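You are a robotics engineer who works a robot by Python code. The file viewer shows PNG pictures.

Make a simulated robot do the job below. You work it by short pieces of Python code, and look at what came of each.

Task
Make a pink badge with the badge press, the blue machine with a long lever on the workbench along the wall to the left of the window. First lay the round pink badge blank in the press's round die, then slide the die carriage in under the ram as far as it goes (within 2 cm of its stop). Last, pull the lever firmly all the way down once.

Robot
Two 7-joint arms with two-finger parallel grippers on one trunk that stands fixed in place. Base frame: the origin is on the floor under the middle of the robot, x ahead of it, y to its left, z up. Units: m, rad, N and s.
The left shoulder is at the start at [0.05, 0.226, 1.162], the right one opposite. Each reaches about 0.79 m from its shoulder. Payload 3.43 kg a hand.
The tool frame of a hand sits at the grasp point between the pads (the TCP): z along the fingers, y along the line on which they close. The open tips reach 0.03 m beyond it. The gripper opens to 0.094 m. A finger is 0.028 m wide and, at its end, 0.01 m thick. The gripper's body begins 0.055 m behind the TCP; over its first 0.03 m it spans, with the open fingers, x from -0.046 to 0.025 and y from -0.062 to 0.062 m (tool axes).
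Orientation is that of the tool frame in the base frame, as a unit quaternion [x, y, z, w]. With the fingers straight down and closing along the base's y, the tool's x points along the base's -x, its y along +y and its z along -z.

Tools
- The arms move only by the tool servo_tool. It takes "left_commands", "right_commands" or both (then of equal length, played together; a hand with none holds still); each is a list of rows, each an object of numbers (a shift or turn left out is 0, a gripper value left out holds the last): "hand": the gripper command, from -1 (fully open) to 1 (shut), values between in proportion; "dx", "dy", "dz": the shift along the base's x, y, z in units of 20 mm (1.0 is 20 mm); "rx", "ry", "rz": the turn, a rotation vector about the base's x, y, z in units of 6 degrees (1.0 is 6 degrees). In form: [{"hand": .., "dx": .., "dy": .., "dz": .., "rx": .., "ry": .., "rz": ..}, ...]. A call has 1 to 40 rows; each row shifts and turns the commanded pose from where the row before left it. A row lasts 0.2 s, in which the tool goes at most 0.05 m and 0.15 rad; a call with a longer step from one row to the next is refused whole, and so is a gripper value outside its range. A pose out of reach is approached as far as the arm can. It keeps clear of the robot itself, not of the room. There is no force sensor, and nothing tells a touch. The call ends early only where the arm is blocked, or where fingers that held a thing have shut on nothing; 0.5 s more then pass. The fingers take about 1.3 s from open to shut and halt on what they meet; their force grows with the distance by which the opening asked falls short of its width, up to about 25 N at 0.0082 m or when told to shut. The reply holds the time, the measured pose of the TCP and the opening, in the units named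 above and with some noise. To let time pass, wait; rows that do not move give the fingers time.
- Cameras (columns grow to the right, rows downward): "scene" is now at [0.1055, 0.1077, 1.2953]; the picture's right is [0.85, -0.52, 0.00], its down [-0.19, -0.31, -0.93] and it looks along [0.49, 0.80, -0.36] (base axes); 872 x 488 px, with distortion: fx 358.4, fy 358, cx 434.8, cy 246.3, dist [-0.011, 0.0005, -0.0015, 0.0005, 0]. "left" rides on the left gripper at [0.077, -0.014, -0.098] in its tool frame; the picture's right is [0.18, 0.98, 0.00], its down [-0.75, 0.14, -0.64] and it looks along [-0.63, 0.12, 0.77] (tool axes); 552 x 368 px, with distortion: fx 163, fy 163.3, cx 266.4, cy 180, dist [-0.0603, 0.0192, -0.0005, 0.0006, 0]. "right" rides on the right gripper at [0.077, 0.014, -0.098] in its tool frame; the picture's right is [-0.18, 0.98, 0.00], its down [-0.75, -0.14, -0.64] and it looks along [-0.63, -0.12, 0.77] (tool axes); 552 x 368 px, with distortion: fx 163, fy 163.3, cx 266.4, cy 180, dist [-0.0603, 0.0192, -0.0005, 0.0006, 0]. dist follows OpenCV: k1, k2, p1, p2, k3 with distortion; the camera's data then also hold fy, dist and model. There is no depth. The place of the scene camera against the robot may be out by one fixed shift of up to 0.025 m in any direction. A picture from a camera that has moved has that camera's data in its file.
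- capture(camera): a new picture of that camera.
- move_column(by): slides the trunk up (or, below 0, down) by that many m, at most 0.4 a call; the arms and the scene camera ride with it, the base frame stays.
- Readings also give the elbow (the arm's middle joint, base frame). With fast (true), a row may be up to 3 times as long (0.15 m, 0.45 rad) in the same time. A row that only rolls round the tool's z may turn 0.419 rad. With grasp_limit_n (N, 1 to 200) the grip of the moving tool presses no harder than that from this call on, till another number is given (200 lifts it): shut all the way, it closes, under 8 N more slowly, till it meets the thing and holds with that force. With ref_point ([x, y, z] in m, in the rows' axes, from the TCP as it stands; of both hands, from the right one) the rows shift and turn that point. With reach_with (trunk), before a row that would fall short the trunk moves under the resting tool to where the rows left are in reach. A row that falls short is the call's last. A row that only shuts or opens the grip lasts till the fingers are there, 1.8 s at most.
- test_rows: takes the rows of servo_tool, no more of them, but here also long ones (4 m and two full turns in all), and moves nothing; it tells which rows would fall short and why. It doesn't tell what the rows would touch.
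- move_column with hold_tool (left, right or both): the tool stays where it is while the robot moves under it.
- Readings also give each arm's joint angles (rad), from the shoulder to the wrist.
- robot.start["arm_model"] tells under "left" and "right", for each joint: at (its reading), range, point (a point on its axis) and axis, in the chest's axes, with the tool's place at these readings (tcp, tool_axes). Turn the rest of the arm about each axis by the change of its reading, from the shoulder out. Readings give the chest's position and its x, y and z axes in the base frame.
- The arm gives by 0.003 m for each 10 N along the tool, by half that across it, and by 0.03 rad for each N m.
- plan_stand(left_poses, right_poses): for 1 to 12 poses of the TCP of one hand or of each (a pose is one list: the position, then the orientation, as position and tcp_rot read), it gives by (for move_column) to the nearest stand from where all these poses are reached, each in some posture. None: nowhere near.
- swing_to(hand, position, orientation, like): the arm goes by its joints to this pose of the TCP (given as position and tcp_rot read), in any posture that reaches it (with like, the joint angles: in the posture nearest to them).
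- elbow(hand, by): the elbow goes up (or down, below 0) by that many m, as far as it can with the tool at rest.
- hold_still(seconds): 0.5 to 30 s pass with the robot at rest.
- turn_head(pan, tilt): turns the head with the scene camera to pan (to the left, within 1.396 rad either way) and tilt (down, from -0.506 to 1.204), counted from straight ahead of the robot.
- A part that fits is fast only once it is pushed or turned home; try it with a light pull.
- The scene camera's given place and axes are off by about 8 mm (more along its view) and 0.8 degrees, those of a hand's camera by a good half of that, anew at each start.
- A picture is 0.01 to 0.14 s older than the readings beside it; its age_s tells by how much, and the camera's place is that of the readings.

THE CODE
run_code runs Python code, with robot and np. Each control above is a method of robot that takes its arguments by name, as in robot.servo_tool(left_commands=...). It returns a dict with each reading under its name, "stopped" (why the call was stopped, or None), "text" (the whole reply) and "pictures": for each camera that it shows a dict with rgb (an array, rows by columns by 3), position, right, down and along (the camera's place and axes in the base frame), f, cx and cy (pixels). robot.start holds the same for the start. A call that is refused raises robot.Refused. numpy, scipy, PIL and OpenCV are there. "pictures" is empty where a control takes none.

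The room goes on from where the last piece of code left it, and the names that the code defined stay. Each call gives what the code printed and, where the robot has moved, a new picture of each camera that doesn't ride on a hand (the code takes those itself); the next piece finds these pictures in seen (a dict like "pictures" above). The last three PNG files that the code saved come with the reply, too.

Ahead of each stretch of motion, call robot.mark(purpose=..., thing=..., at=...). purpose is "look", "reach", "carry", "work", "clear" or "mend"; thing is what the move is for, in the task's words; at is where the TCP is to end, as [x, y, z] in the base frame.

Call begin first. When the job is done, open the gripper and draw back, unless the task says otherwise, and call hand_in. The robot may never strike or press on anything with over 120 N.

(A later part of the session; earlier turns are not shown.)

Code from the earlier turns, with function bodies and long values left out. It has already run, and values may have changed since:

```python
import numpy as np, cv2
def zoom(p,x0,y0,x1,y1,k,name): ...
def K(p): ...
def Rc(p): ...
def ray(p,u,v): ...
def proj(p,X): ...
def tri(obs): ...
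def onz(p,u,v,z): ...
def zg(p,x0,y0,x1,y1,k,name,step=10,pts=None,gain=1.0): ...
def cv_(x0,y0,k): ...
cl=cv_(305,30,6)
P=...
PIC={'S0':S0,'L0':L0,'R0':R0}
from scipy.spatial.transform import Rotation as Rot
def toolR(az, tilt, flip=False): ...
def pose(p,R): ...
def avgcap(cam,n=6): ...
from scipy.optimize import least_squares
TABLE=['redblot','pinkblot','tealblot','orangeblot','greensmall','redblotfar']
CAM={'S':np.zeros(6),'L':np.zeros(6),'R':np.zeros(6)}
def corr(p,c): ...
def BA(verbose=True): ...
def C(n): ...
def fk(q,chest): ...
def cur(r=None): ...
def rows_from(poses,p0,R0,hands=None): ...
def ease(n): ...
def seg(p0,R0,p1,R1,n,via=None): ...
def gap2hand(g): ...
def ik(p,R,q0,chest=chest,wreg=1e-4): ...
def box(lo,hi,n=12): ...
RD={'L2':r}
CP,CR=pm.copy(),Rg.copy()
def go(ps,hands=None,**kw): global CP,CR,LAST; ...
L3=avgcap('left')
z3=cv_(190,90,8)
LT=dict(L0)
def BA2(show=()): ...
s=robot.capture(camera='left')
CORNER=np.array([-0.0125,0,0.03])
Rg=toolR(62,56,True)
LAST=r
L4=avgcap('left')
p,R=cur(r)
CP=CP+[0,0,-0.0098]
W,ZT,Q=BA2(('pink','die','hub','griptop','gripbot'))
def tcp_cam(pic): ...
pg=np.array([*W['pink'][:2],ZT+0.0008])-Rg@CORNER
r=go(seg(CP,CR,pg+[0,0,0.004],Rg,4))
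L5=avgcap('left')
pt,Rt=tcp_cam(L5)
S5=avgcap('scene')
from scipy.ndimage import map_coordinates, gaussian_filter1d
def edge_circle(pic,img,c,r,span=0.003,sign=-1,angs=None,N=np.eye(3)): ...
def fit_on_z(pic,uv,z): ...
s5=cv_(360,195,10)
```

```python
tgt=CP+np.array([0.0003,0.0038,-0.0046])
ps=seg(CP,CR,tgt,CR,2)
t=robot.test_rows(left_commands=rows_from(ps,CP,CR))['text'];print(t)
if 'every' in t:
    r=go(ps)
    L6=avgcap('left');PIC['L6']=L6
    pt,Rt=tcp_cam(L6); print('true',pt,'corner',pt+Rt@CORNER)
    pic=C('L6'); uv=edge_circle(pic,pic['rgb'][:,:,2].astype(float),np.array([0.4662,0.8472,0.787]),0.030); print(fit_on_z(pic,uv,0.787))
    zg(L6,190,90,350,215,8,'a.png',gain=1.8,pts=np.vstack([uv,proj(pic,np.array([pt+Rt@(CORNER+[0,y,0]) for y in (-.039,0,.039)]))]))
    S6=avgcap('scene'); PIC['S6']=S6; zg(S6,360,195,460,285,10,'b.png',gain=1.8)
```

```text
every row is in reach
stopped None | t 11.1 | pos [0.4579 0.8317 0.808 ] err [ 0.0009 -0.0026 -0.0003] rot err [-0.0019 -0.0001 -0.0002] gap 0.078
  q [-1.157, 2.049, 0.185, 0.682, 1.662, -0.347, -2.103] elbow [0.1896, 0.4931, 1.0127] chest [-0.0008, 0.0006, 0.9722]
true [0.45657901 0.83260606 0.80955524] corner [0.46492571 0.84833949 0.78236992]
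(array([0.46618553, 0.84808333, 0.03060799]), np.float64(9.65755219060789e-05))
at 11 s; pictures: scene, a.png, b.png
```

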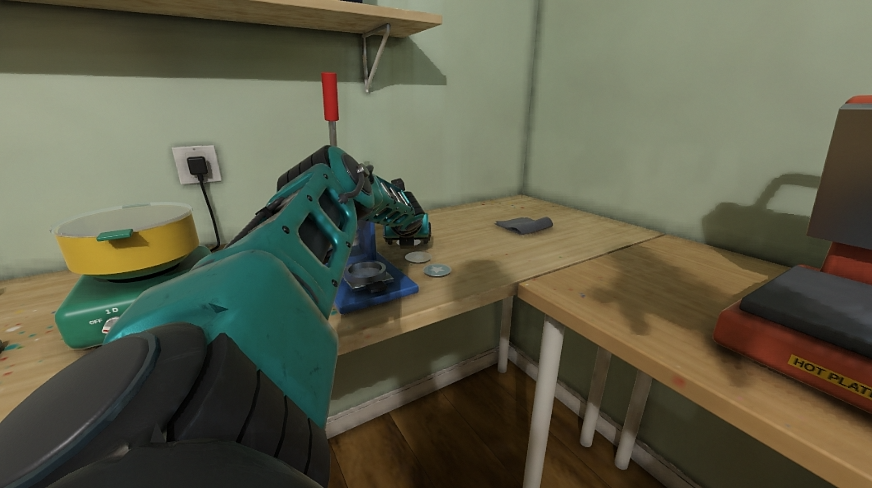

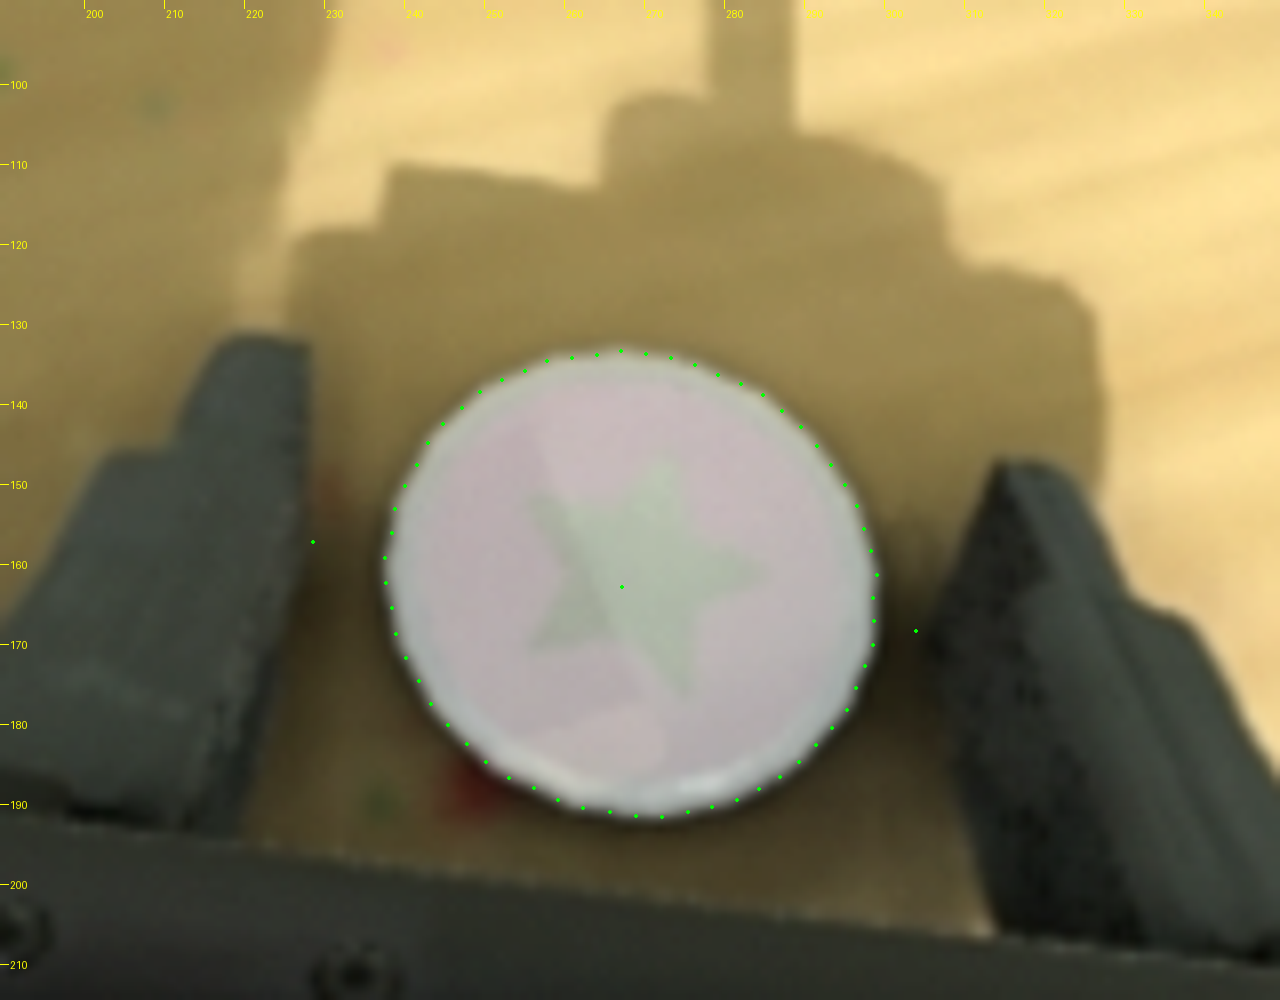

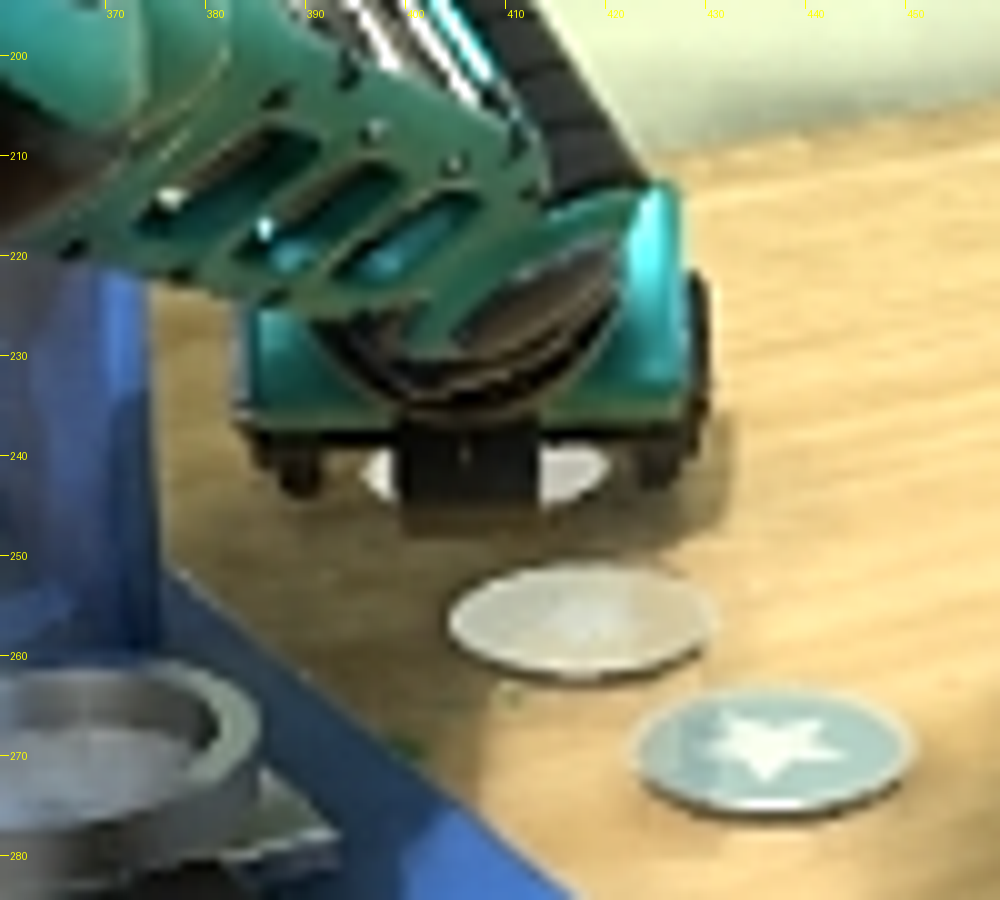

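```python
r=go([(CP,CR)],[1.0],grasp_limit_n=15)
L7=avgcap('left');PIC['L7']=L7
pt,Rt=tcp_cam(L7); pic=C('L7'); uv=edge_circle(pic,pic['rgb'][:,:,2].astype(float),np.array([0.4655,0.848,0.787]),0.030); f7=fit_on_z(pic,uv,0.787); print(f7,pt+Rt@CORNER)
UV7=uv
zg(L7,190,90,350,215,8,'a.png',gain=1.8,pts=uv)
GB=np.vstack([box([-0.025,-0.05,-0.115],[0.025,0.05,-0.055]),box([-0.014,-0.045,-0.055],[0.014,0.045,0.03]),box([-0.046,-0.016,-0.115],[0,0.016,-0.055]),box([0.05,-0.035,-0.135],[0.105,0.01,-0.085]),box([-0.035,-0.035,-0.22],[0.035,0.035,-0.115])])
OBS={'upright':([0.236,0.76,0.79],[0.347,0.85,0.972]),'base':([0.217,0.607,0.78],[0.366,0.895,0.797]),'die':([0.25,0.618,0.79],[0.332,0.726,0.821])}
def clear(ps):
    out={}
    for k,(lo,hi) in OBS.items():
        out[k]=np.round([np.linalg.norm(np.maximum(0,np.maximum(lo-(p+GB@R.T),(p+GB@R.T)-hi)),axis=1).min() for p,R in ps],3)
    return out
Rd=toolR(88,56,True); pd=np.array([0.290,0.684,0.820+0.02])-Rd@CORNER
ps=seg(CP,CR,pd,Rd,18,via=[CP+[0,-0.005,0.07],[0.45,0.64,0.90],[0.36,0.655,0.89]])
print(clear(ps)); print(np.array([p for p,R in ps]).round(3))
print(robot.test_rows(left_commands=rows_from(ps+seg(pd,Rd,pd-[0,0,0.022],Rd,3),CP,CR))['text'])
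```

```text
stopped None | t 12.4 | pos [0.4581 0.8317 0.8083] err [ 0.0011 -0.0026  0.    ] rot err [-0.0013 -0.0029  0.0017] gap 0.0532
  q [-1.159, 2.049, 0.188, 0.682, 1.662, -0.349, -2.105] elbow [0.1896, 0.4931, 1.0127] chest [-0.0008, 0.0005, 0.9722]
(array([0.46657194, 0.85056421, 0.0302203 ]), np.float64(0.00024120213290132475)) [0.46517934 0.84826352 0.78259108]
{'upright': array([0.015, 0.018, 0.023, 0.029, 0.035, 0.041, 0.045, 0.046, 0.039, 0.037, 0.044, 0.053, 0.059, 0.061, 0.062, 0.061, 0.06 , 0.06 ]), 'base': array([0.034, 0.042, 0.052, 0.057, 0.06 , 0.061, 0.062, 0.061, 0.061, 0.061, 0.061, 0.06 , 0.057, 0.054, 0.051, 0.047, 0.044, 0.042]), 'die': array([0.053, 0.059, 0.066, 0.072, 0.074, 0.073, 0.076, 0.072, 0.06 , 0.05 , 0.04 , 0.036, 0.033, 0.03 , 0.027, 0.023, 0.02 , 0.018])}
[[0.457 0.833 0.815]
 [0.457 0.829 0.824]
 [0.456 0.821 0.835]
 [0.455 0.809 0.846]
 [0.452 0.792 0.857]
 [0.448 0.771 0.866]
 [0.441 0.748 0.874]
 [0.432 0.725 0.88 ]
 [0.42  0.705 0.884]
 [0.405 0.688 0.886]
 [0.389 0.675 0.887]
 [0.371 0.667 0.885]
 [0.353 0.663 0.883]
 [0.336 0.661 0.879]
 [0.32  0.662 0.876]
 [0.307 0.664 0.872]
 [0.297 0.665 0.869]
 [0.289 0.666 0.867]]
every row is in reach
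at 12 s; pictures: scene, a.png
```

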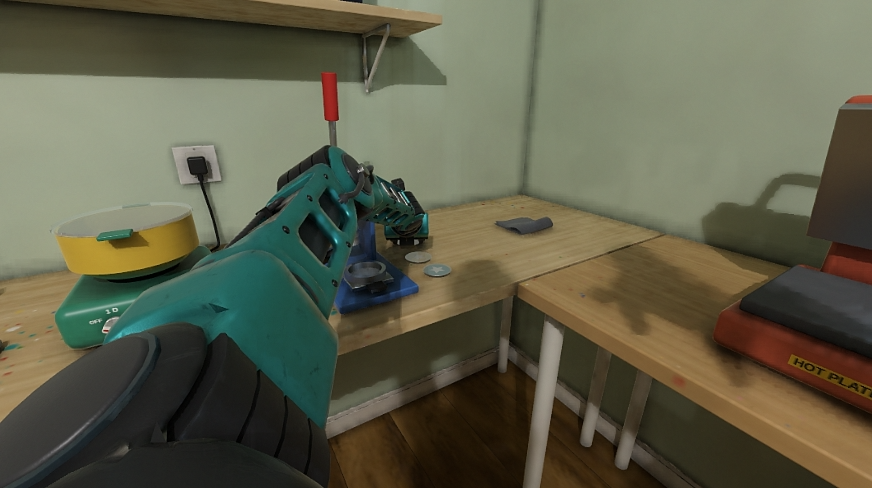

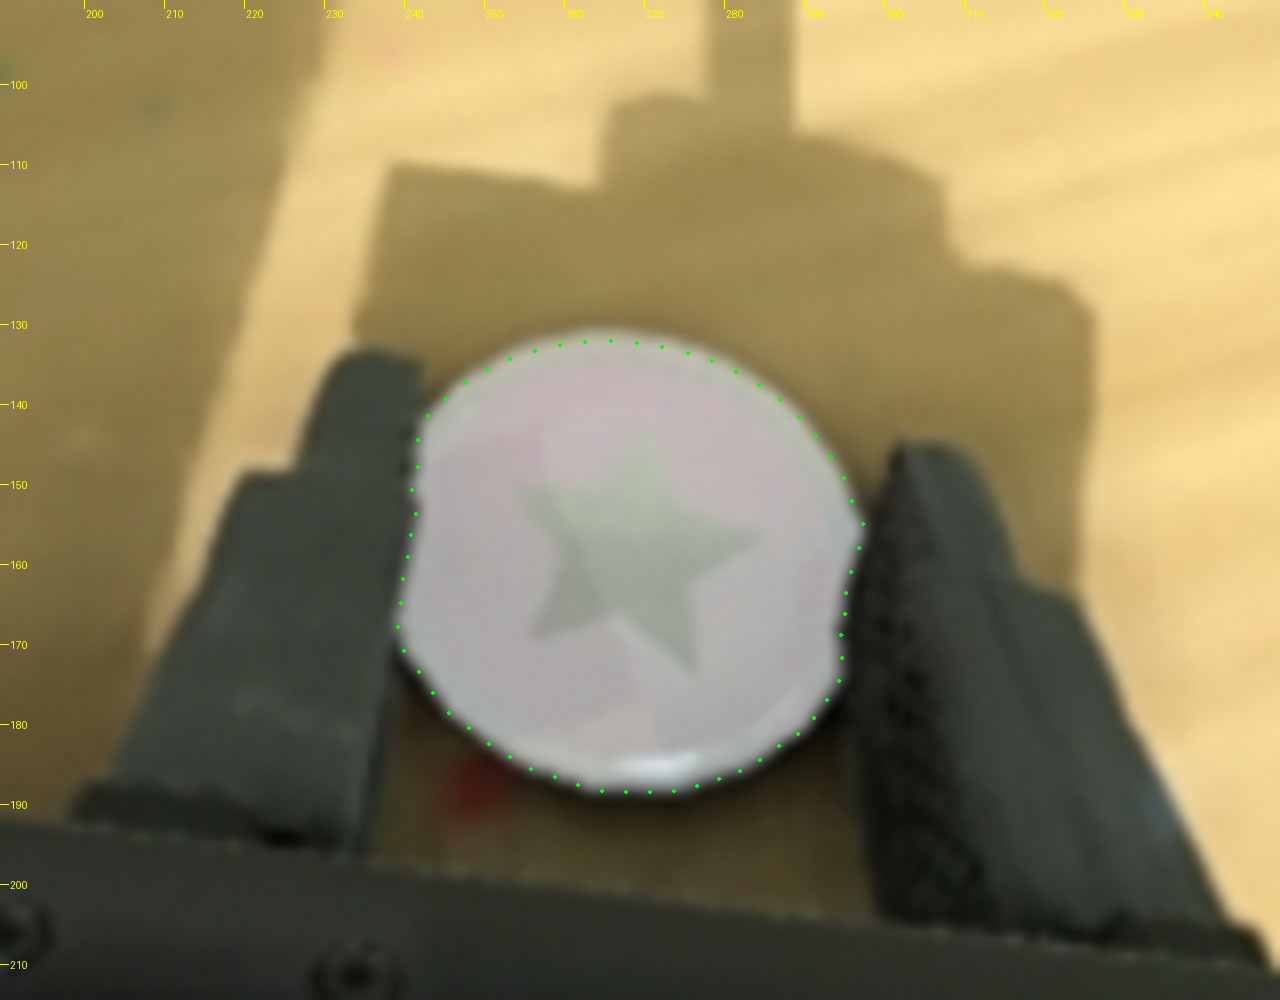

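```python
robot.mark(purpose='carry',thing='pink badge blank',at=[float(v) for v in pd-[0,0,0.02]])
CARRY=ps
r=go(CARRY[:3])
L8=avgcap('left');PIC['L8']=L8
zg(L8,190,90,350,215,8,'a.png',gain=1.8,pts=UV7)
S8=avgcap('scene'); PIC['S8']=S8; zg(S8,360,195,460,285,10,'b.png',gain=1.8)
```

```text
stopped None | t 13.5 | pos [0.4578 0.8186 0.8366] err [ 0.0016 -0.0028  0.0017] rot err [-0.0011 -0.0014 -0.0031] gap 0.0533
  q [-0.96, 2.073, 0.052, 0.812, 1.511, -0.436, -1.925] elbow [0.1792, 0.4901, 1.0419] chest [-0.0008, 0.0006, 0.9722]
at 13 s; pictures: scene, a.png, b.png
```

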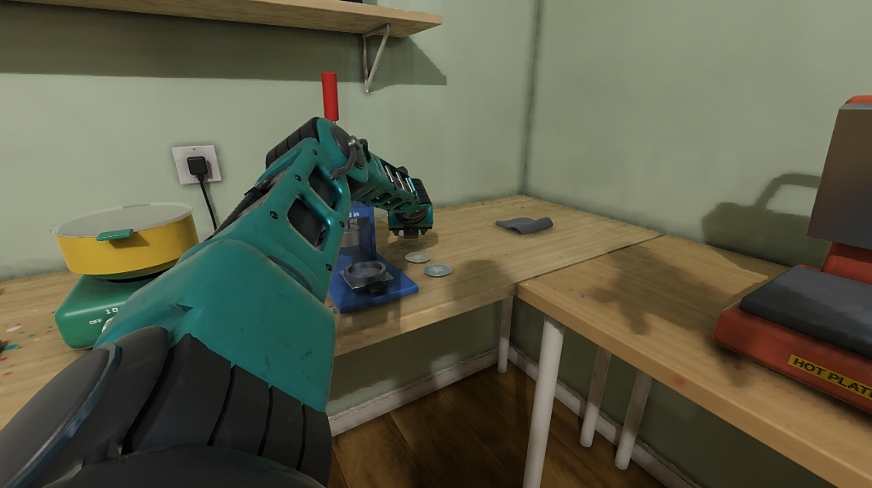

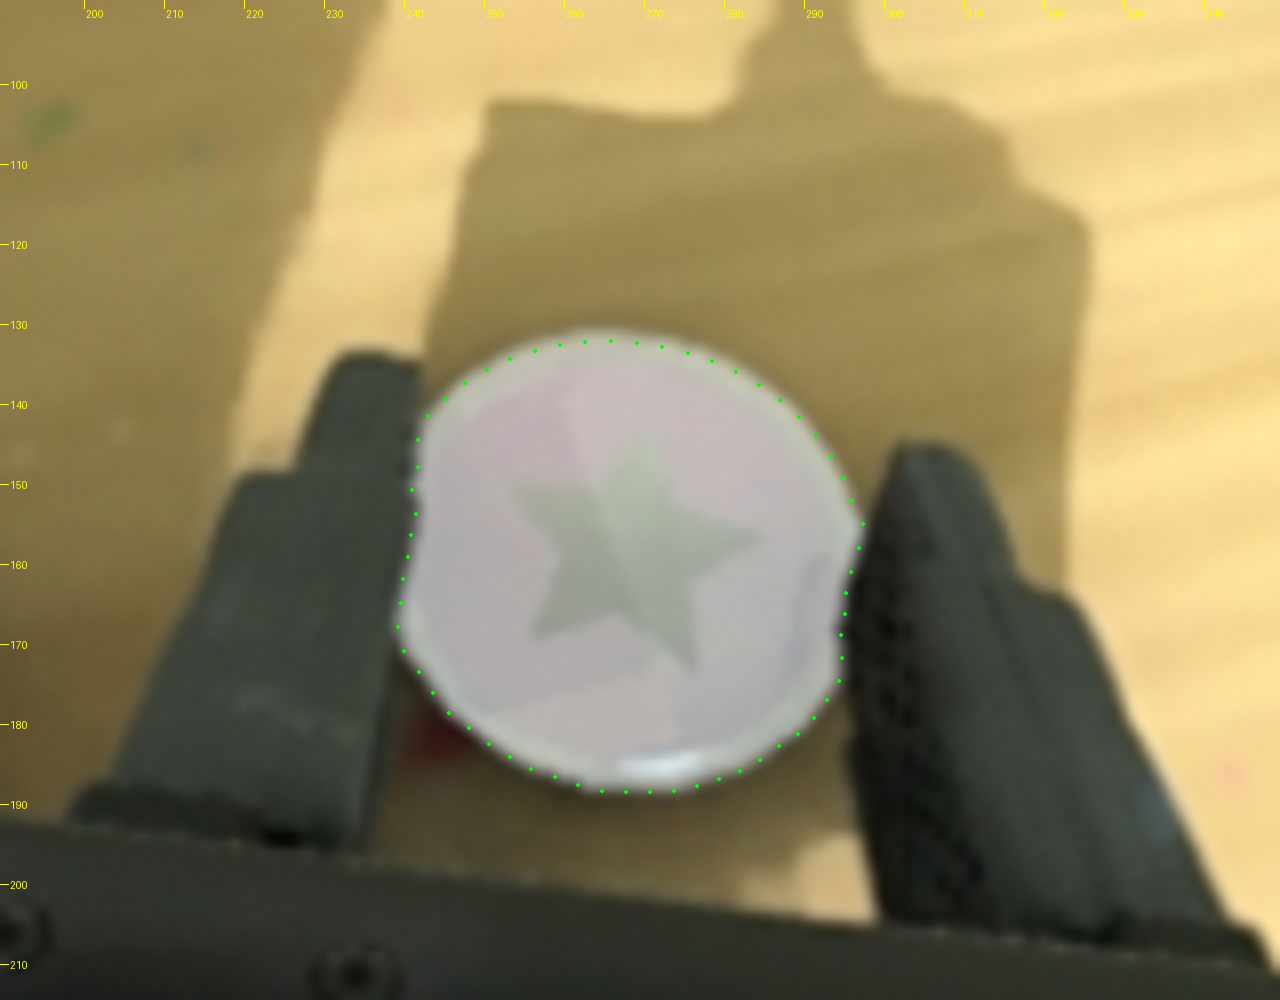

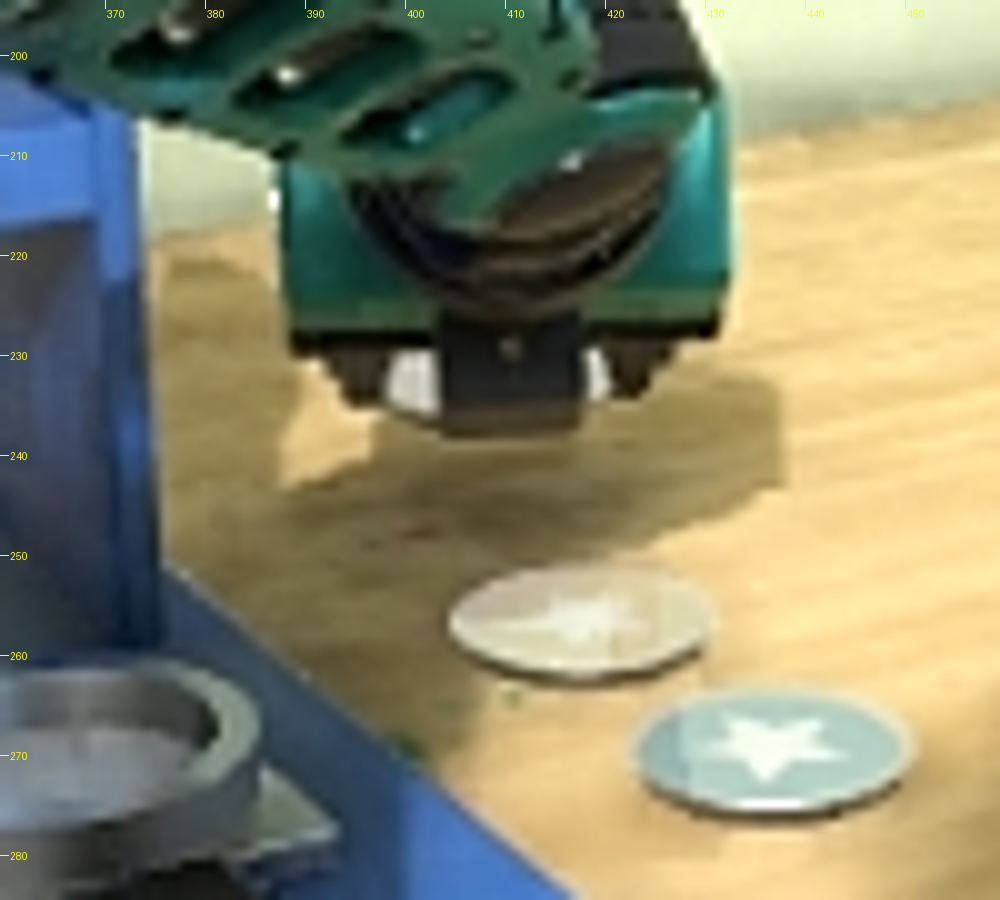

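```python
def toolcam(pic):
    q=corr(LT,CAM['L']); q['rgb']=pic['rgb']; return q
R56=toolR(90,56,True)
def fit_disc(pic,uv,rad=None,fixz=None):
    # in a level frame riding on the tool (x right, y forward, z up at 56 deg lean), origin TCP
    tc=toolcam(pic); o=R56@tc['position']; D=np.array([R56@ray(tc,u,v)[1] for u,v in uv])
    def f(x):
        n=np.array([x[3],x[4],1.]);n/=np.linalg.norm(n); X=o+D*((x[:3]-o)@n/(D@n))[:,None]
        return np.linalg.norm(X-x[:3],axis=1)-rad
    s=least_squares(f,[0,0.018,-0.022,0,0],loss='cauchy',f_scale=0.0003,x_scale=[.001,.001,.001,.05,.05]); return s.x.round(4),np.median(np.abs(s.fun))
angs=[a for a in range(0,360,3) if min(abs((a-62+180)%360-180),abs((a-242+180)%360-180))<55]
for n in ('L6','L7','L8'):
    pic=C(n); pt,Rt=tcp_cam(PIC[n]); uv=edge_circle(pic,pic['rgb'][:,:,2].astype(float),pt+Rt@CORNER+[0.001,0.001,0.005],0.030,angs=angs,span=0.004)
    print(n,fit_disc(PIC[n],uv,0.0303))
print(R56@CORNER)
```

```text
L6 (array([ 0.0011,  0.0177, -0.0214,  0.0038, -0.0084]), np.float64(9.064104884541971e-05))
L7 (array([-0.0001,  0.0205, -0.0215,  0.0085, -0.0115]), np.float64(9.616404188470505e-05))
L8 (array([-0.0001,  0.0208, -0.0221,  0.001 , -0.0171]), np.float64(8.858330609410985e-05))
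[ 0.          0.01788122 -0.02713876]
at 13 s; pictures: none, as the robot has not moved
```

```python
BT=R56.T@np.array([0,0.0207,-0.0218])
pd2=np.array([0.2900,0.6843,0.820+0.007+0.013])-Rd@BT+np.array([-0.0005,0.002,-0.001])
n=len(CARRY)-3
ps=[(p+(pd2-pd)*((i+1)/n)**2,R) for i,(p,R) in enumerate(CARRY[3:])]
r=go(ps)
L9=avgcap('left');PIC['L9']=L9
pt,Rt=tcp_cam(L9); print('blank',pt+Rt@BT)
zoom(L9,0,0,552,368,3,'l.png')
zg(L9,190,90,350,215,8,'a.png',gain=1.8)
S9=avgcap('scene'); PIC['S9']=S9; zg(S9,300,215,430,320,8,'b.png',gain=1.8)
```

```text
stopped None | t 16.8 | pos [0.2894 0.6619 0.8595] err [ 0.0006 -0.0037 -0.0013] rot err [ 0.0056 -0.0017 -0.0012] gap 0.0533
  q [-0.059, 2.328, -0.675, 1.97, 0.998, -1.026, -0.902] elbow [0.0782, 0.4547, 1.1728] chest [-0.0008, 0.0005, 0.972]
blank [0.28916884 0.68409054 0.83863954]
at 17 s; pictures: scene, l.png, a.png, b.png
```

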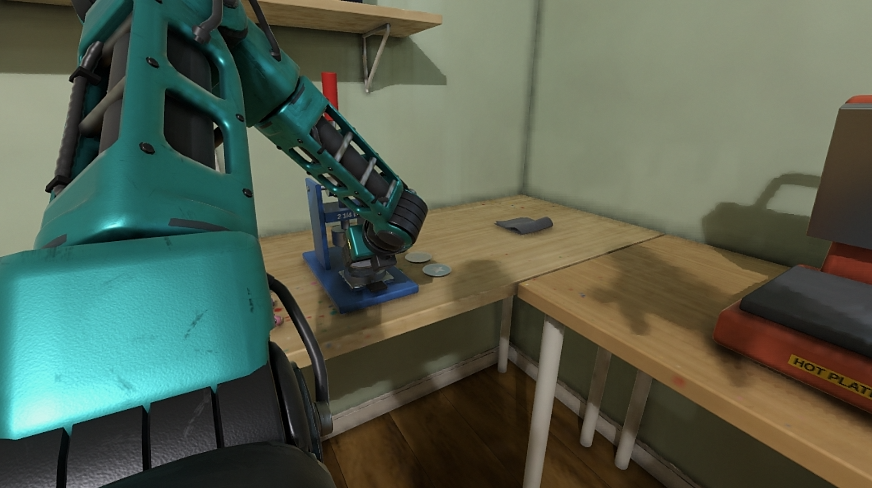

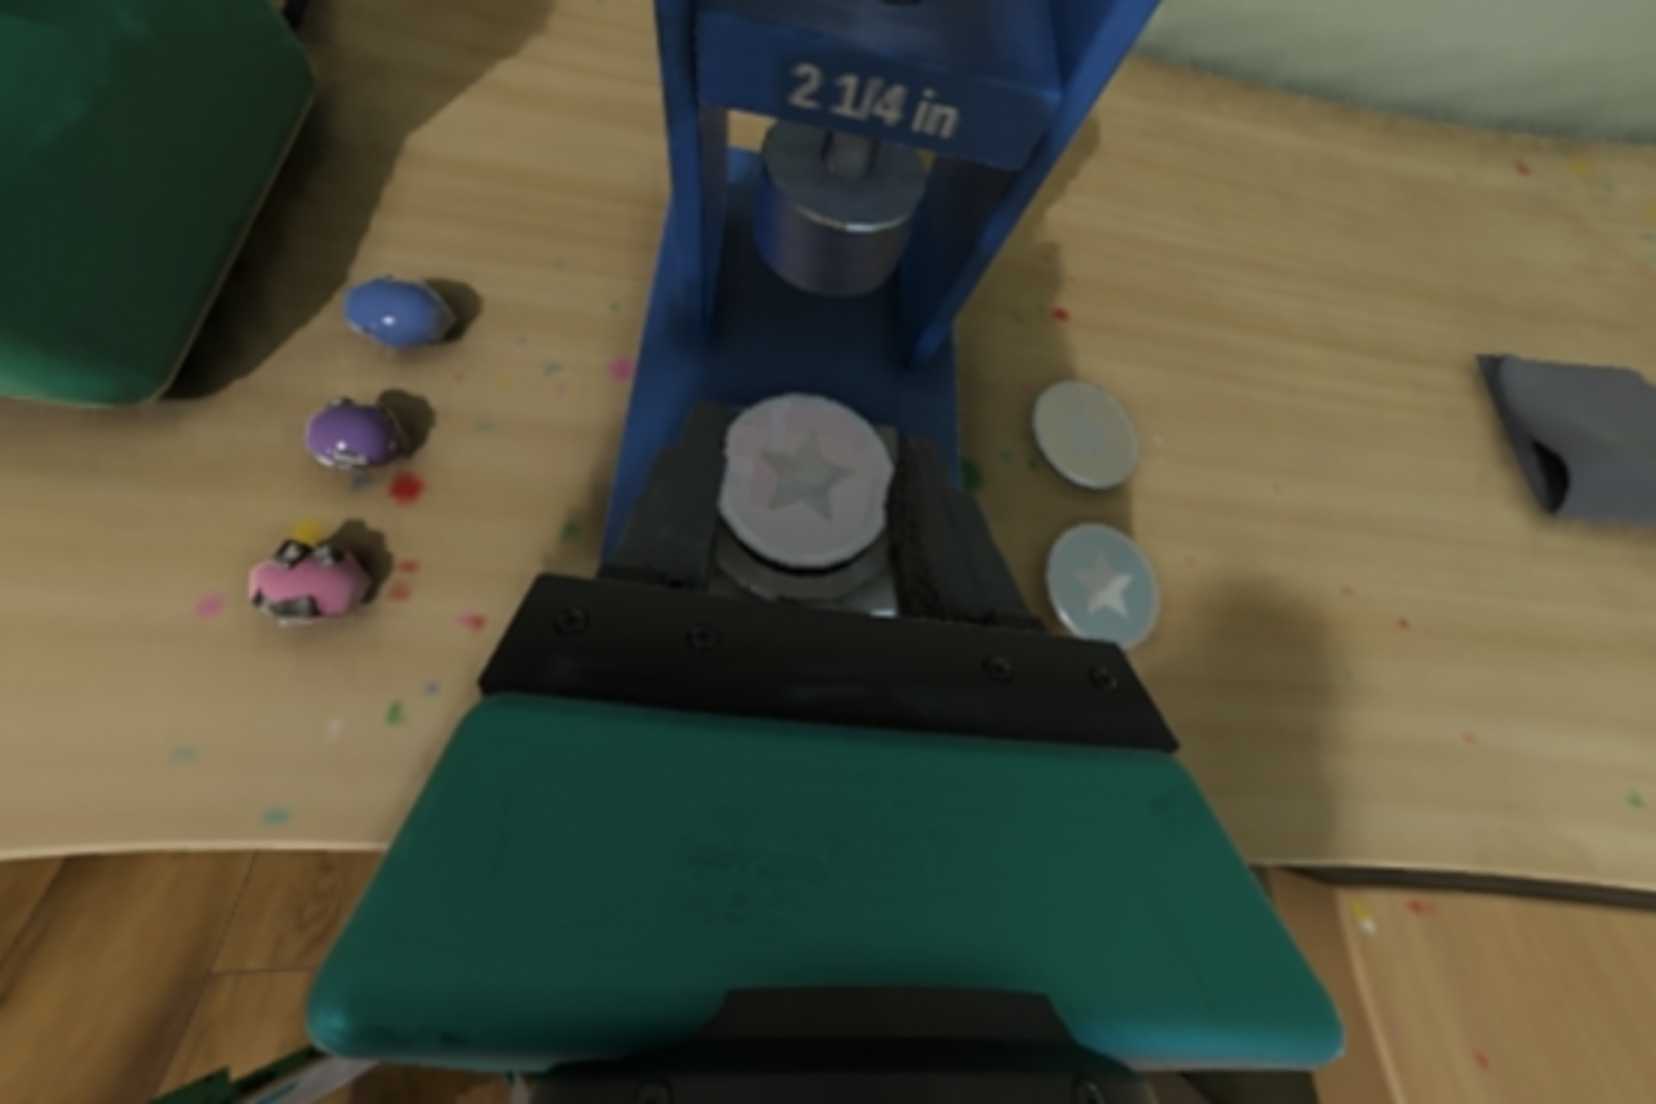

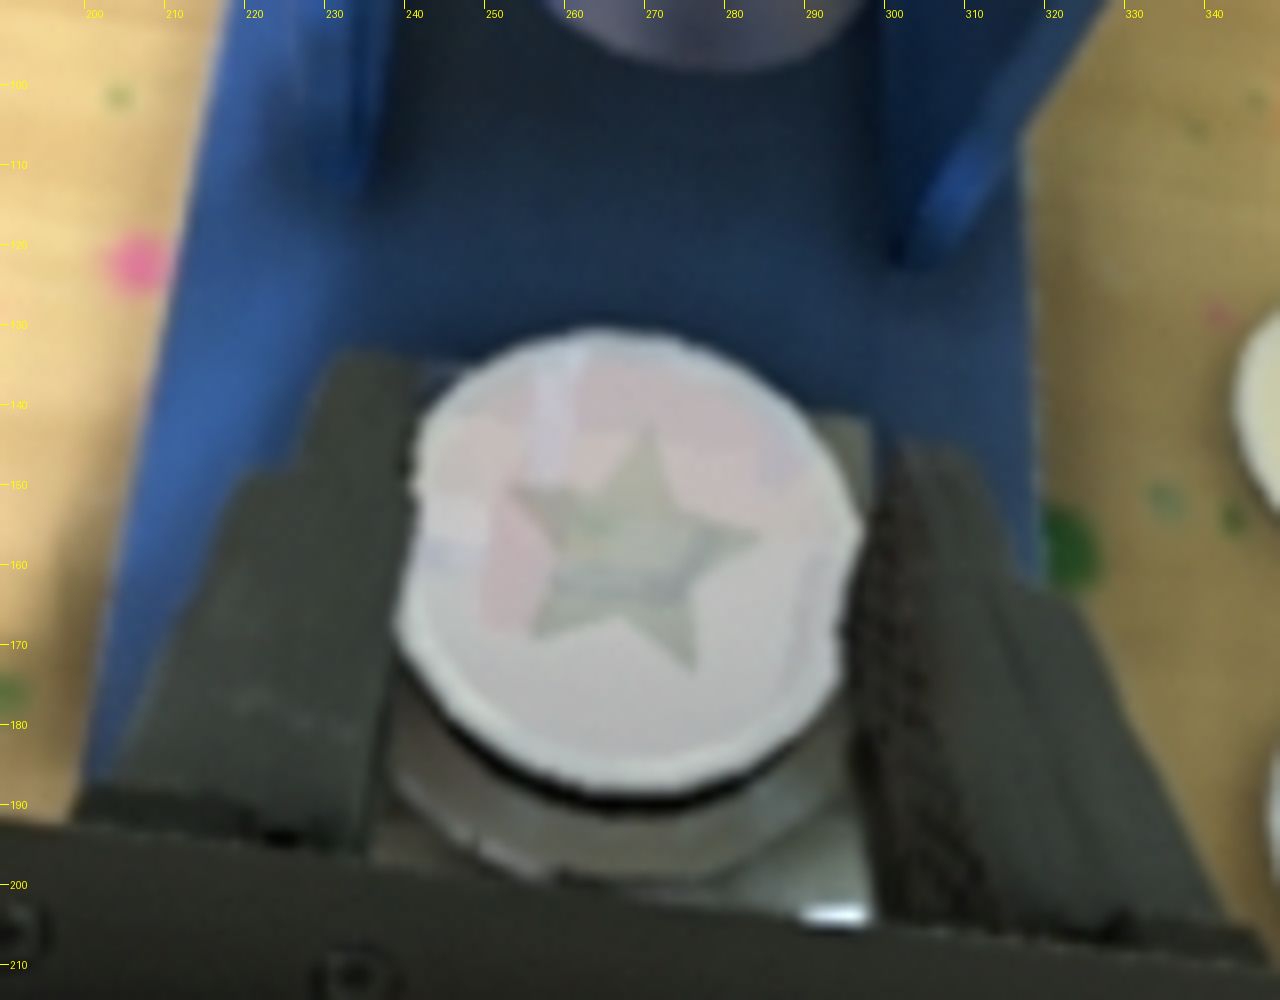

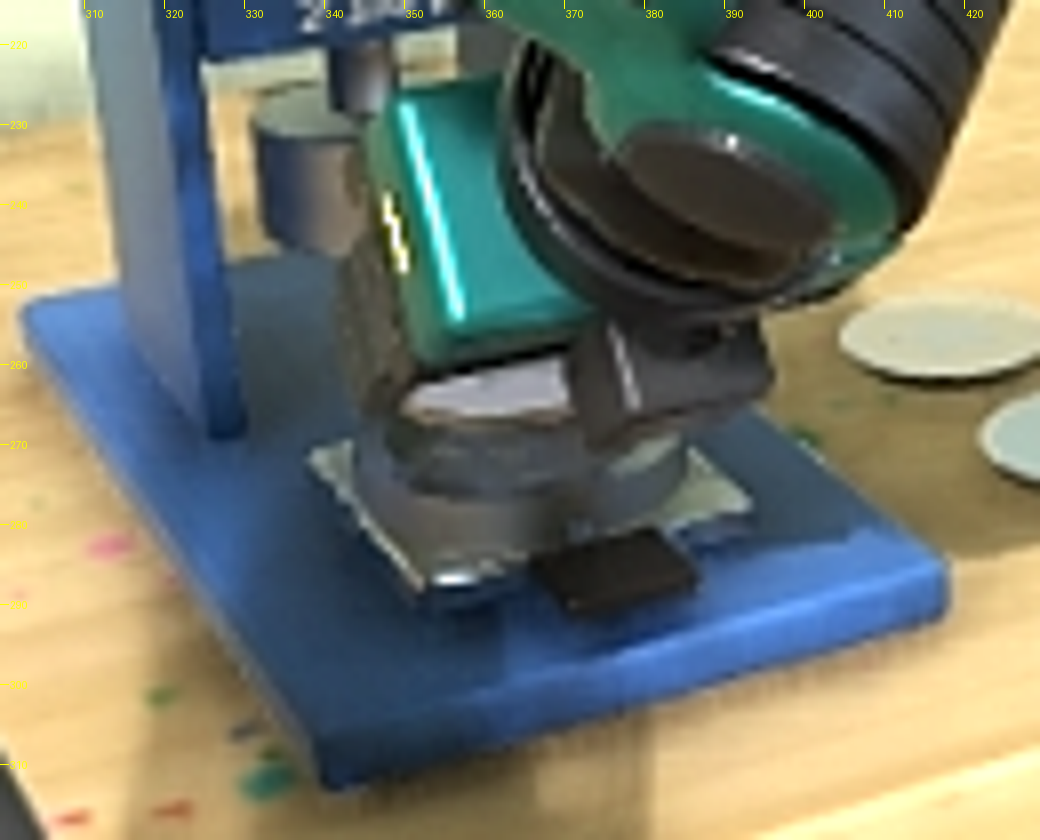

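```python
a=cv_(0,0,3)
for k,v in {'yellow':(1085,433),'blue':(1102,584),'redblot':(1061,314),'greensmall':(572,530),'red2':(475,622),'b3':(1403,624),'b4':(1635,800),'b5':(1468,737),'clothL':(1477,355)}.items(): P[k].append(('L9',*a(*v)))
P['pinkblot'].append(('L9',*z3(139,264)))
P['carBR']=[('L9',*z3(871,419)),('L1',*cv_(330,15,6)(391,656)),('L0',*cl(344,437))]
P['b7']=[('L9',*a(406,487)),('L2',*a(242,690))];P['b8']=[('L9',*a(395,712)),('L2',*a(316,870))];P['b9']=[('L9',*a(432,688)),('L2',*a(339,837))];TABLE+=['b7','b8','b9']
W,ZT,Q=BA2(('die','carFL','carFR','carBL','carBR','tabFL','tabFR','hub','griptop','gripbot','yellow','blue','pinkblot'))
def circ(c,r,n=48): 
    t=np.linspace(0,2*np.pi,n,endpoint=False); return c+r*np.c_[np.cos(t),np.sin(t),0*t]
ring=np.vstack([circ(W['die'],0.0315),circ(W['die'],0.039)])
zg(Q['L9'],220,120,320,215,11,'a.png',gain=2.2,pts=proj(Q['L9'],ring))
zg(Q['S1'],335,258,400,302,16,'b.png',gain=2,pts=proj(Q['S1'],ring))
zg(Q['L1'],358,72,428,130,15,'c.png',gain=2,pts=proj(Q['L1'],ring))
print(Q['L9']['position']-C('L9')['position'])
```

```text
cost 91.62722793040066 256 table 0.7809 0.0008 [ 0.0243 -0.0648  0.0397  0.0218  0.0132  0.0011]
[ 0.7 -1.1 -0.2  1.1  0.1  0.3 -0.4 -0.8 -0.4 -0.1 -0.  -0.7  0.1  0.  -0.8  0.1 -0.4  0.  -0.1 -0.2  0.1  0.4 -0.4  2.  -0.3  0.  -0.3 -0.4 -0.2  0.4]
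S [-0.0089  0.0116 -0.0234 -0.0039 -0.0001  0.0047] [0.0009 0.0009 0.0011 0.0014 0.0013 0.0014]
L [-0.0038  0.0041 -0.0091 -0.0035 -0.0018  0.0088] [0.0002 0.0004 0.0009 0.001  0.0009 0.0016]
yellow [0.4399 0.7493 0.7877] [0.0007 0.0008 0.0012] [('S0', -0.1, 0.1), ('L0', 0.3, 0.1), ('R0', -0.4, -0.2), ('S1', -0.3, 0.1), ('L1', 0.4, 0.2), ('L2', 0.1, 0.0), ('L9', 0.2, 0.1)]
blue [0.4404 0.6704 0.7865] [0.0006 0.0006 0.0011] [('S0', -0.3, 0.2), ('L0', 0.3, 0.1), ('R0', -0.2, 0.1), ('S1', -0.4, 0.1), ('L1', 0.5, -0.0), ('L2', 0.3, -0.0), ('L9', 0.2, 0.2)]
pinkblot [0.2072 0.7533 0.7809] [0.0005 0.0008 0.0009] [('S0', -0.1, 0.1), ('L0', 0.1, -0.0), ('S1', 0.2, -0.0), ('L1', -0.1, -0.2), ('L9', 0.1, -0.1)]
carFL [0.2511 0.6452 0.8068] [0.0006 0.0013 0.0013] [('S0', 0.2, 0.4), ('L0', -0.3, 0.0), ('S1', -0.1, -0.1), ('L1', 0.4, 0.1)]
carFR [0.3309 0.6451 0.8063] [0.0007 0.0013 0.0014] [('S0', -0.1, 0.2), ('L0', -0.1, -0.2), ('R0', -0.1, 0.2), ('S1', -0.1, -0.3), ('L1', 0.2, 0.1)]
carBL [0.2511 0.7252 0.8057] [0.0005 0.0008 0.0011] [('S0', -1.0, -0.5), ('L0', 0.6, 0.1), ('S1', 0.0, 0.2), ('L1', -0.6, 0.2), ('L2', 0.0, 0.2)]
die [0.2898 0.6841 0.8199] [0.0007 0.0015 0.0014] [('S0', -0.3, 0.2), ('L0', -0.4, 0.3), ('S1', -0.3, -0.2), ('L1', -0.0, 0.2)]
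hub [0.2917 0.8189 0.9539] [0.0008 0.002  0.0013] [('S0', -0.0, -0.0), ('L0', 0.2, -0.2), ('S1', 0.3, 0.0)]
griptop [0.2915 0.7959 1.1617] [0.0007 0.0016 0.0009] [('S0', -0.2, -0.1), ('L0', -0.1, 0.1), ('S1', -0.2, -0.0)]
gripbot [0.2922 0.8093 1.0811] [0.0008 0.0017 0.0011] [('S0', -0.3, -0.4), ('L0', -0.2, 0.1), ('S1', -0.1, 0.1)]
tabFL [0.2762 0.6188 0.808 ] [0.0007 0.0015 0.0015] [('S1', 0.1, 0.1), ('L1', 0.3, -0.3), ('S0', 0.4, -0.1)]
tabFR [0.3049 0.6177 0.8085] [0.0009 0.0017 0.0016] [('S1', -0.7, -0.2), ('L1', -0.4, 0.5), ('S0', 0.0, 0.2)]
carBR [0.3339 0.7308 0.7983] [0.0011 0.0023 0.0034] [('L9', -0.0, 0.1), ('L1', 0.2, -0.3), ('L0', -0.1, 0.7)]
[-0.00028526 -0.00026123  0.00021368]
at 17 s; pictures: a.png, b.png, c.png
```

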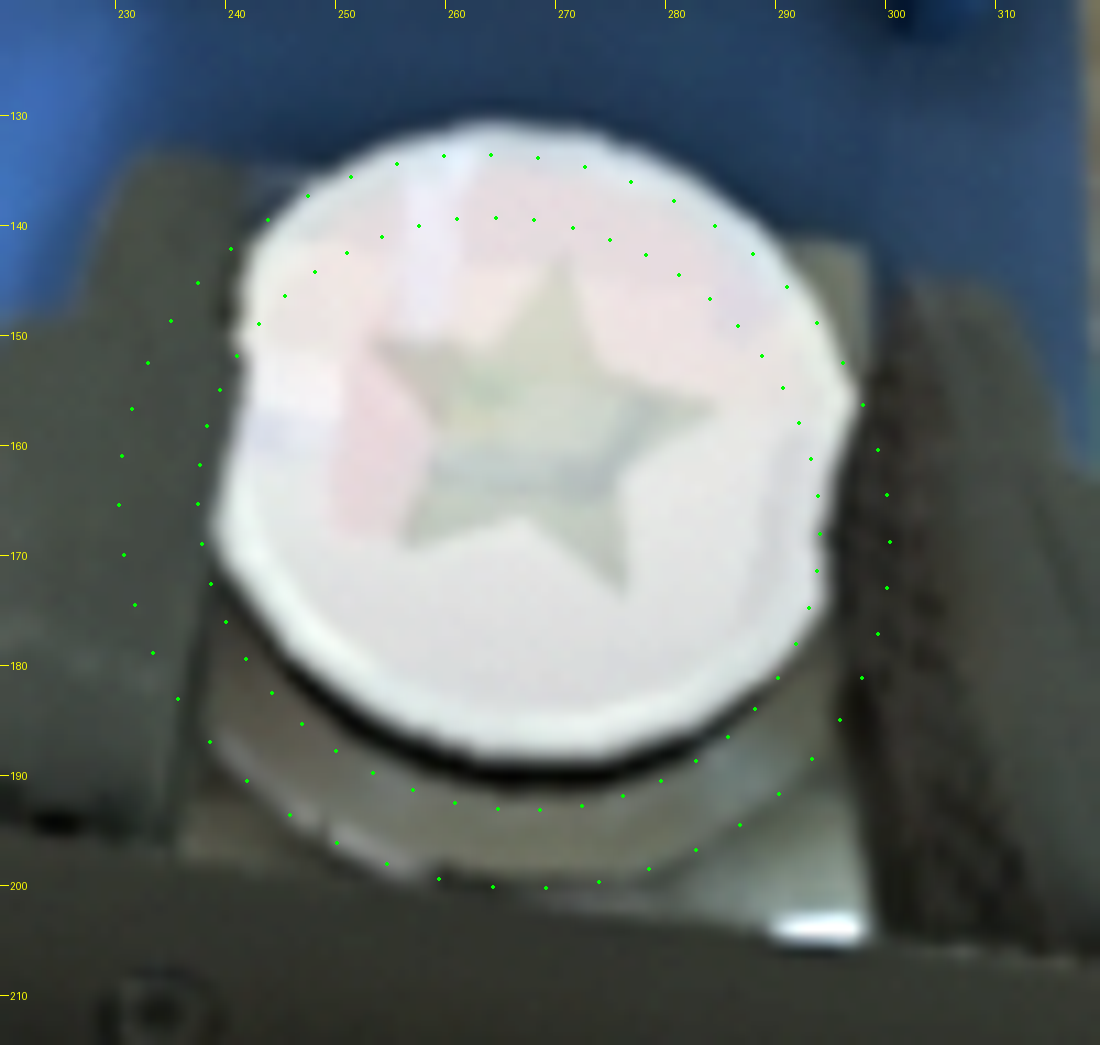

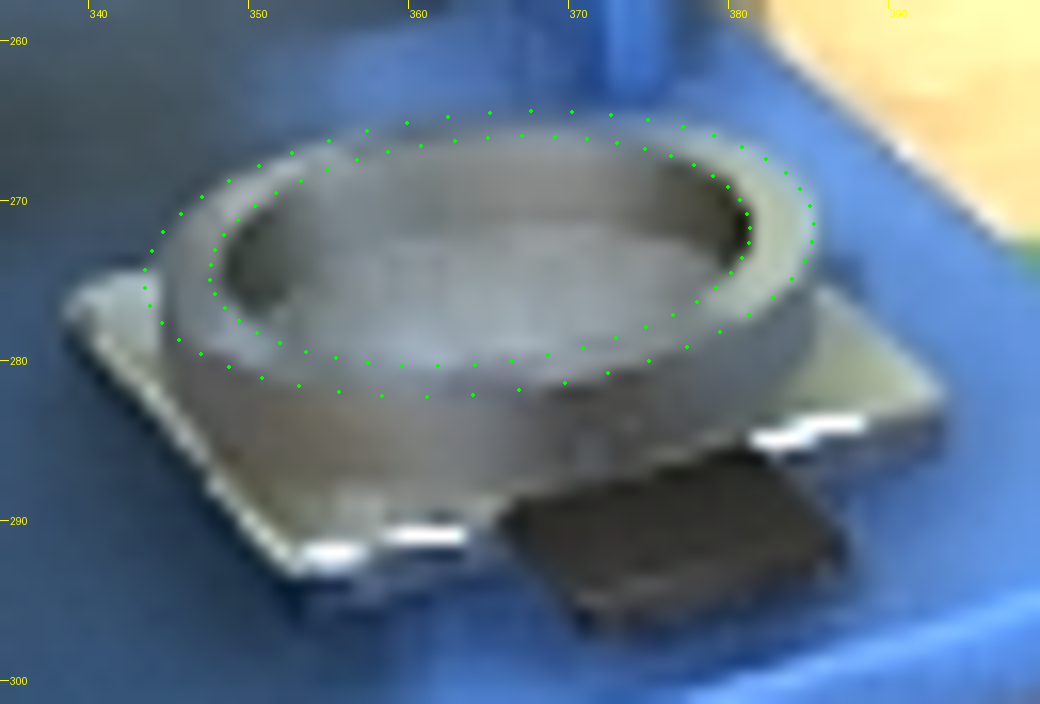

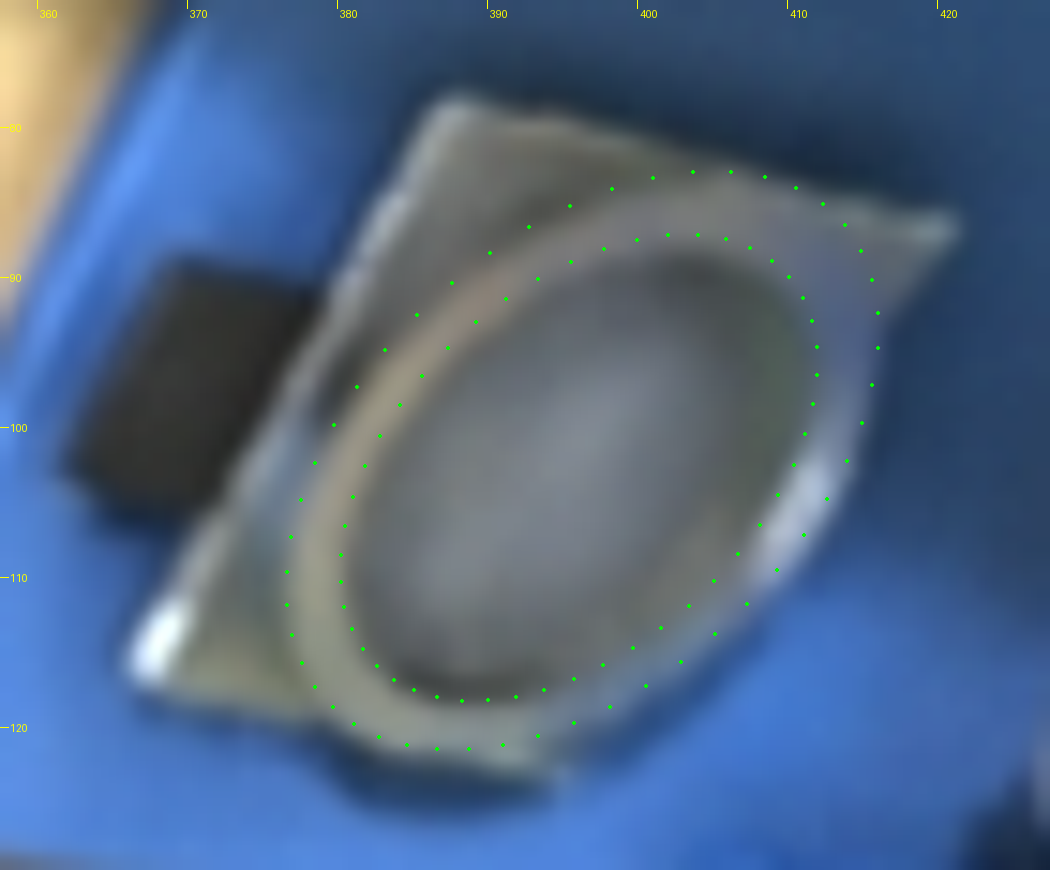

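```python
def edge_line(pic,img,A,B_,d,span=0.003,sign=0,n=10):
    out=[]
    for t in np.linspace(0,1,n):
        c=np.array(A)*(1-t)+np.array(B_)*t; rr=np.linspace(-span,span,61); X=c+rr[:,None]*np.array(d); uv=proj(pic,X)
        v=map_coordinates(img,[uv[:,1],uv[:,0]],order=3); g=np.gradient(gaussian_filter1d(v,2,mode='nearest')); g=np.abs(g) if sign==0 else sign*g
        out.append(X[np.argmax(g[2:-2])+2])
    return np.array(out)
def measure_die(pic,zr=0.8195):
    rgb=pic['rgb'].astype(float); G=rgb.mean(2); Rr=rgb[:,:,0]
    l=edge_line(pic,Rr,[0.216,0.68,0.796],[0.216,0.80,0.796],[1,0,0],sign=-1); r_=edge_line(pic,Rr,[0.366,0.715,0.796],[0.366,0.78,0.796],[1,0,0],sign=1)
    print('base L',l[:,0].round(4),'\nbase R',r_[:,0].round(4),'mid',(np.median(l[:,0])+np.median(r_[:,0]))/2)
    c=np.array([0.291,0.685,zr])
    ui=edge_circle(pic,G,c,0.031,span=0.0015,sign=1,angs=range(215,310,4)); Xi=np.array([onz(pic,u,v,zr) for u,v in ui])
    for rad in (0.0305,0.031,0.0315):
        s=least_squares(lambda x:np.linalg.norm(Xi[:,:2]-x,axis=1)-rad,c[:2],loss='cauchy',f_scale=0.0002); print('inner',rad,s.x.round(4),np.abs(s.fun).mean().round(5))
    e=edge_line(pic,Rr,[0.322,0.725,0.806],[0.328,0.725,0.806],[0,1,0],sign=-1,n=4); e2=edge_line(pic,Rr,[0.331,0.712,0.806],[0.331,0.722,0.806],[1,0,0],span=0.002,sign=-1,n=4)
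    print('car back y',e[:,1].round(4),'car right x',e2[:,0].round(4))
    Rt=Rc(pic)@Rc(corr(LT,CAM['L'])).T; pt=pic['position']-Rt@corr(LT,CAM['L'])['position']; b=pt+Rt@BT
    ub=edge_circle(pic,rgb[:,:,0],b,0.030,angs=[a for a in range(0,360,3) if abs(a%180-90)<55]); print('blank',b.round(4),fit_on_z(pic,ub,b[2])[0].round(4),'corner z',(pt+Rt@CORNER)[2].round(4))
    return ui,ub,b
ui,ub,b=measure_die(Q['L9'])
# ring in S0,S1,L1,L0 : joint fit
for n in ('S0','S1','L1'):
    pic=Q[n]; G=pic['rgb'].astype(float).mean(2)
    u=edge_circle(pic,G,np.array([0.291,0.685,0.8195]),0.031,span=0.003,sign=1); print(n,fit_on_z(pic,u,0.8195))
zg(Q['L9'],220,120,320,215,11,'a.png',gain=2.2,pts=np.vstack([ui,ub]))
```

```text
base L [0.2178 0.2174 0.2169 0.2172 0.2175 0.2173 0.2175 0.2172 0.2178 0.2179] 
base R [0.3633 0.3636 0.3638 0.364  0.3643 0.3638 0.3647 0.364  0.3641 0.3643] mid 0.290725
inner 0.0305 [0.291  0.6849] 0.00022
inner 0.031 [0.2911 0.6854] 0.00019
inner 0.0315 [0.2911 0.686 ] 0.00017
car back y [0.7225 0.726  0.7262 0.7262] car right x [0.3317 0.3314 0.3313 0.3313]
blank [0.2889 0.6838 0.8388] [0.2887 0.6838 0.0306] corner z 0.8335
S0 (array([0.29019169, 0.68243726, 0.03089615]), np.float64(0.0006458316731049428))
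S1 (array([0.29025493, 0.68231302, 0.03098025]), np.float64(0.0005023092255068626))
L1 (array([0.2911798 , 0.68552015, 0.03129255]), np.float64(0.0003063892364703856))
at 17 s; pictures: a.png
```

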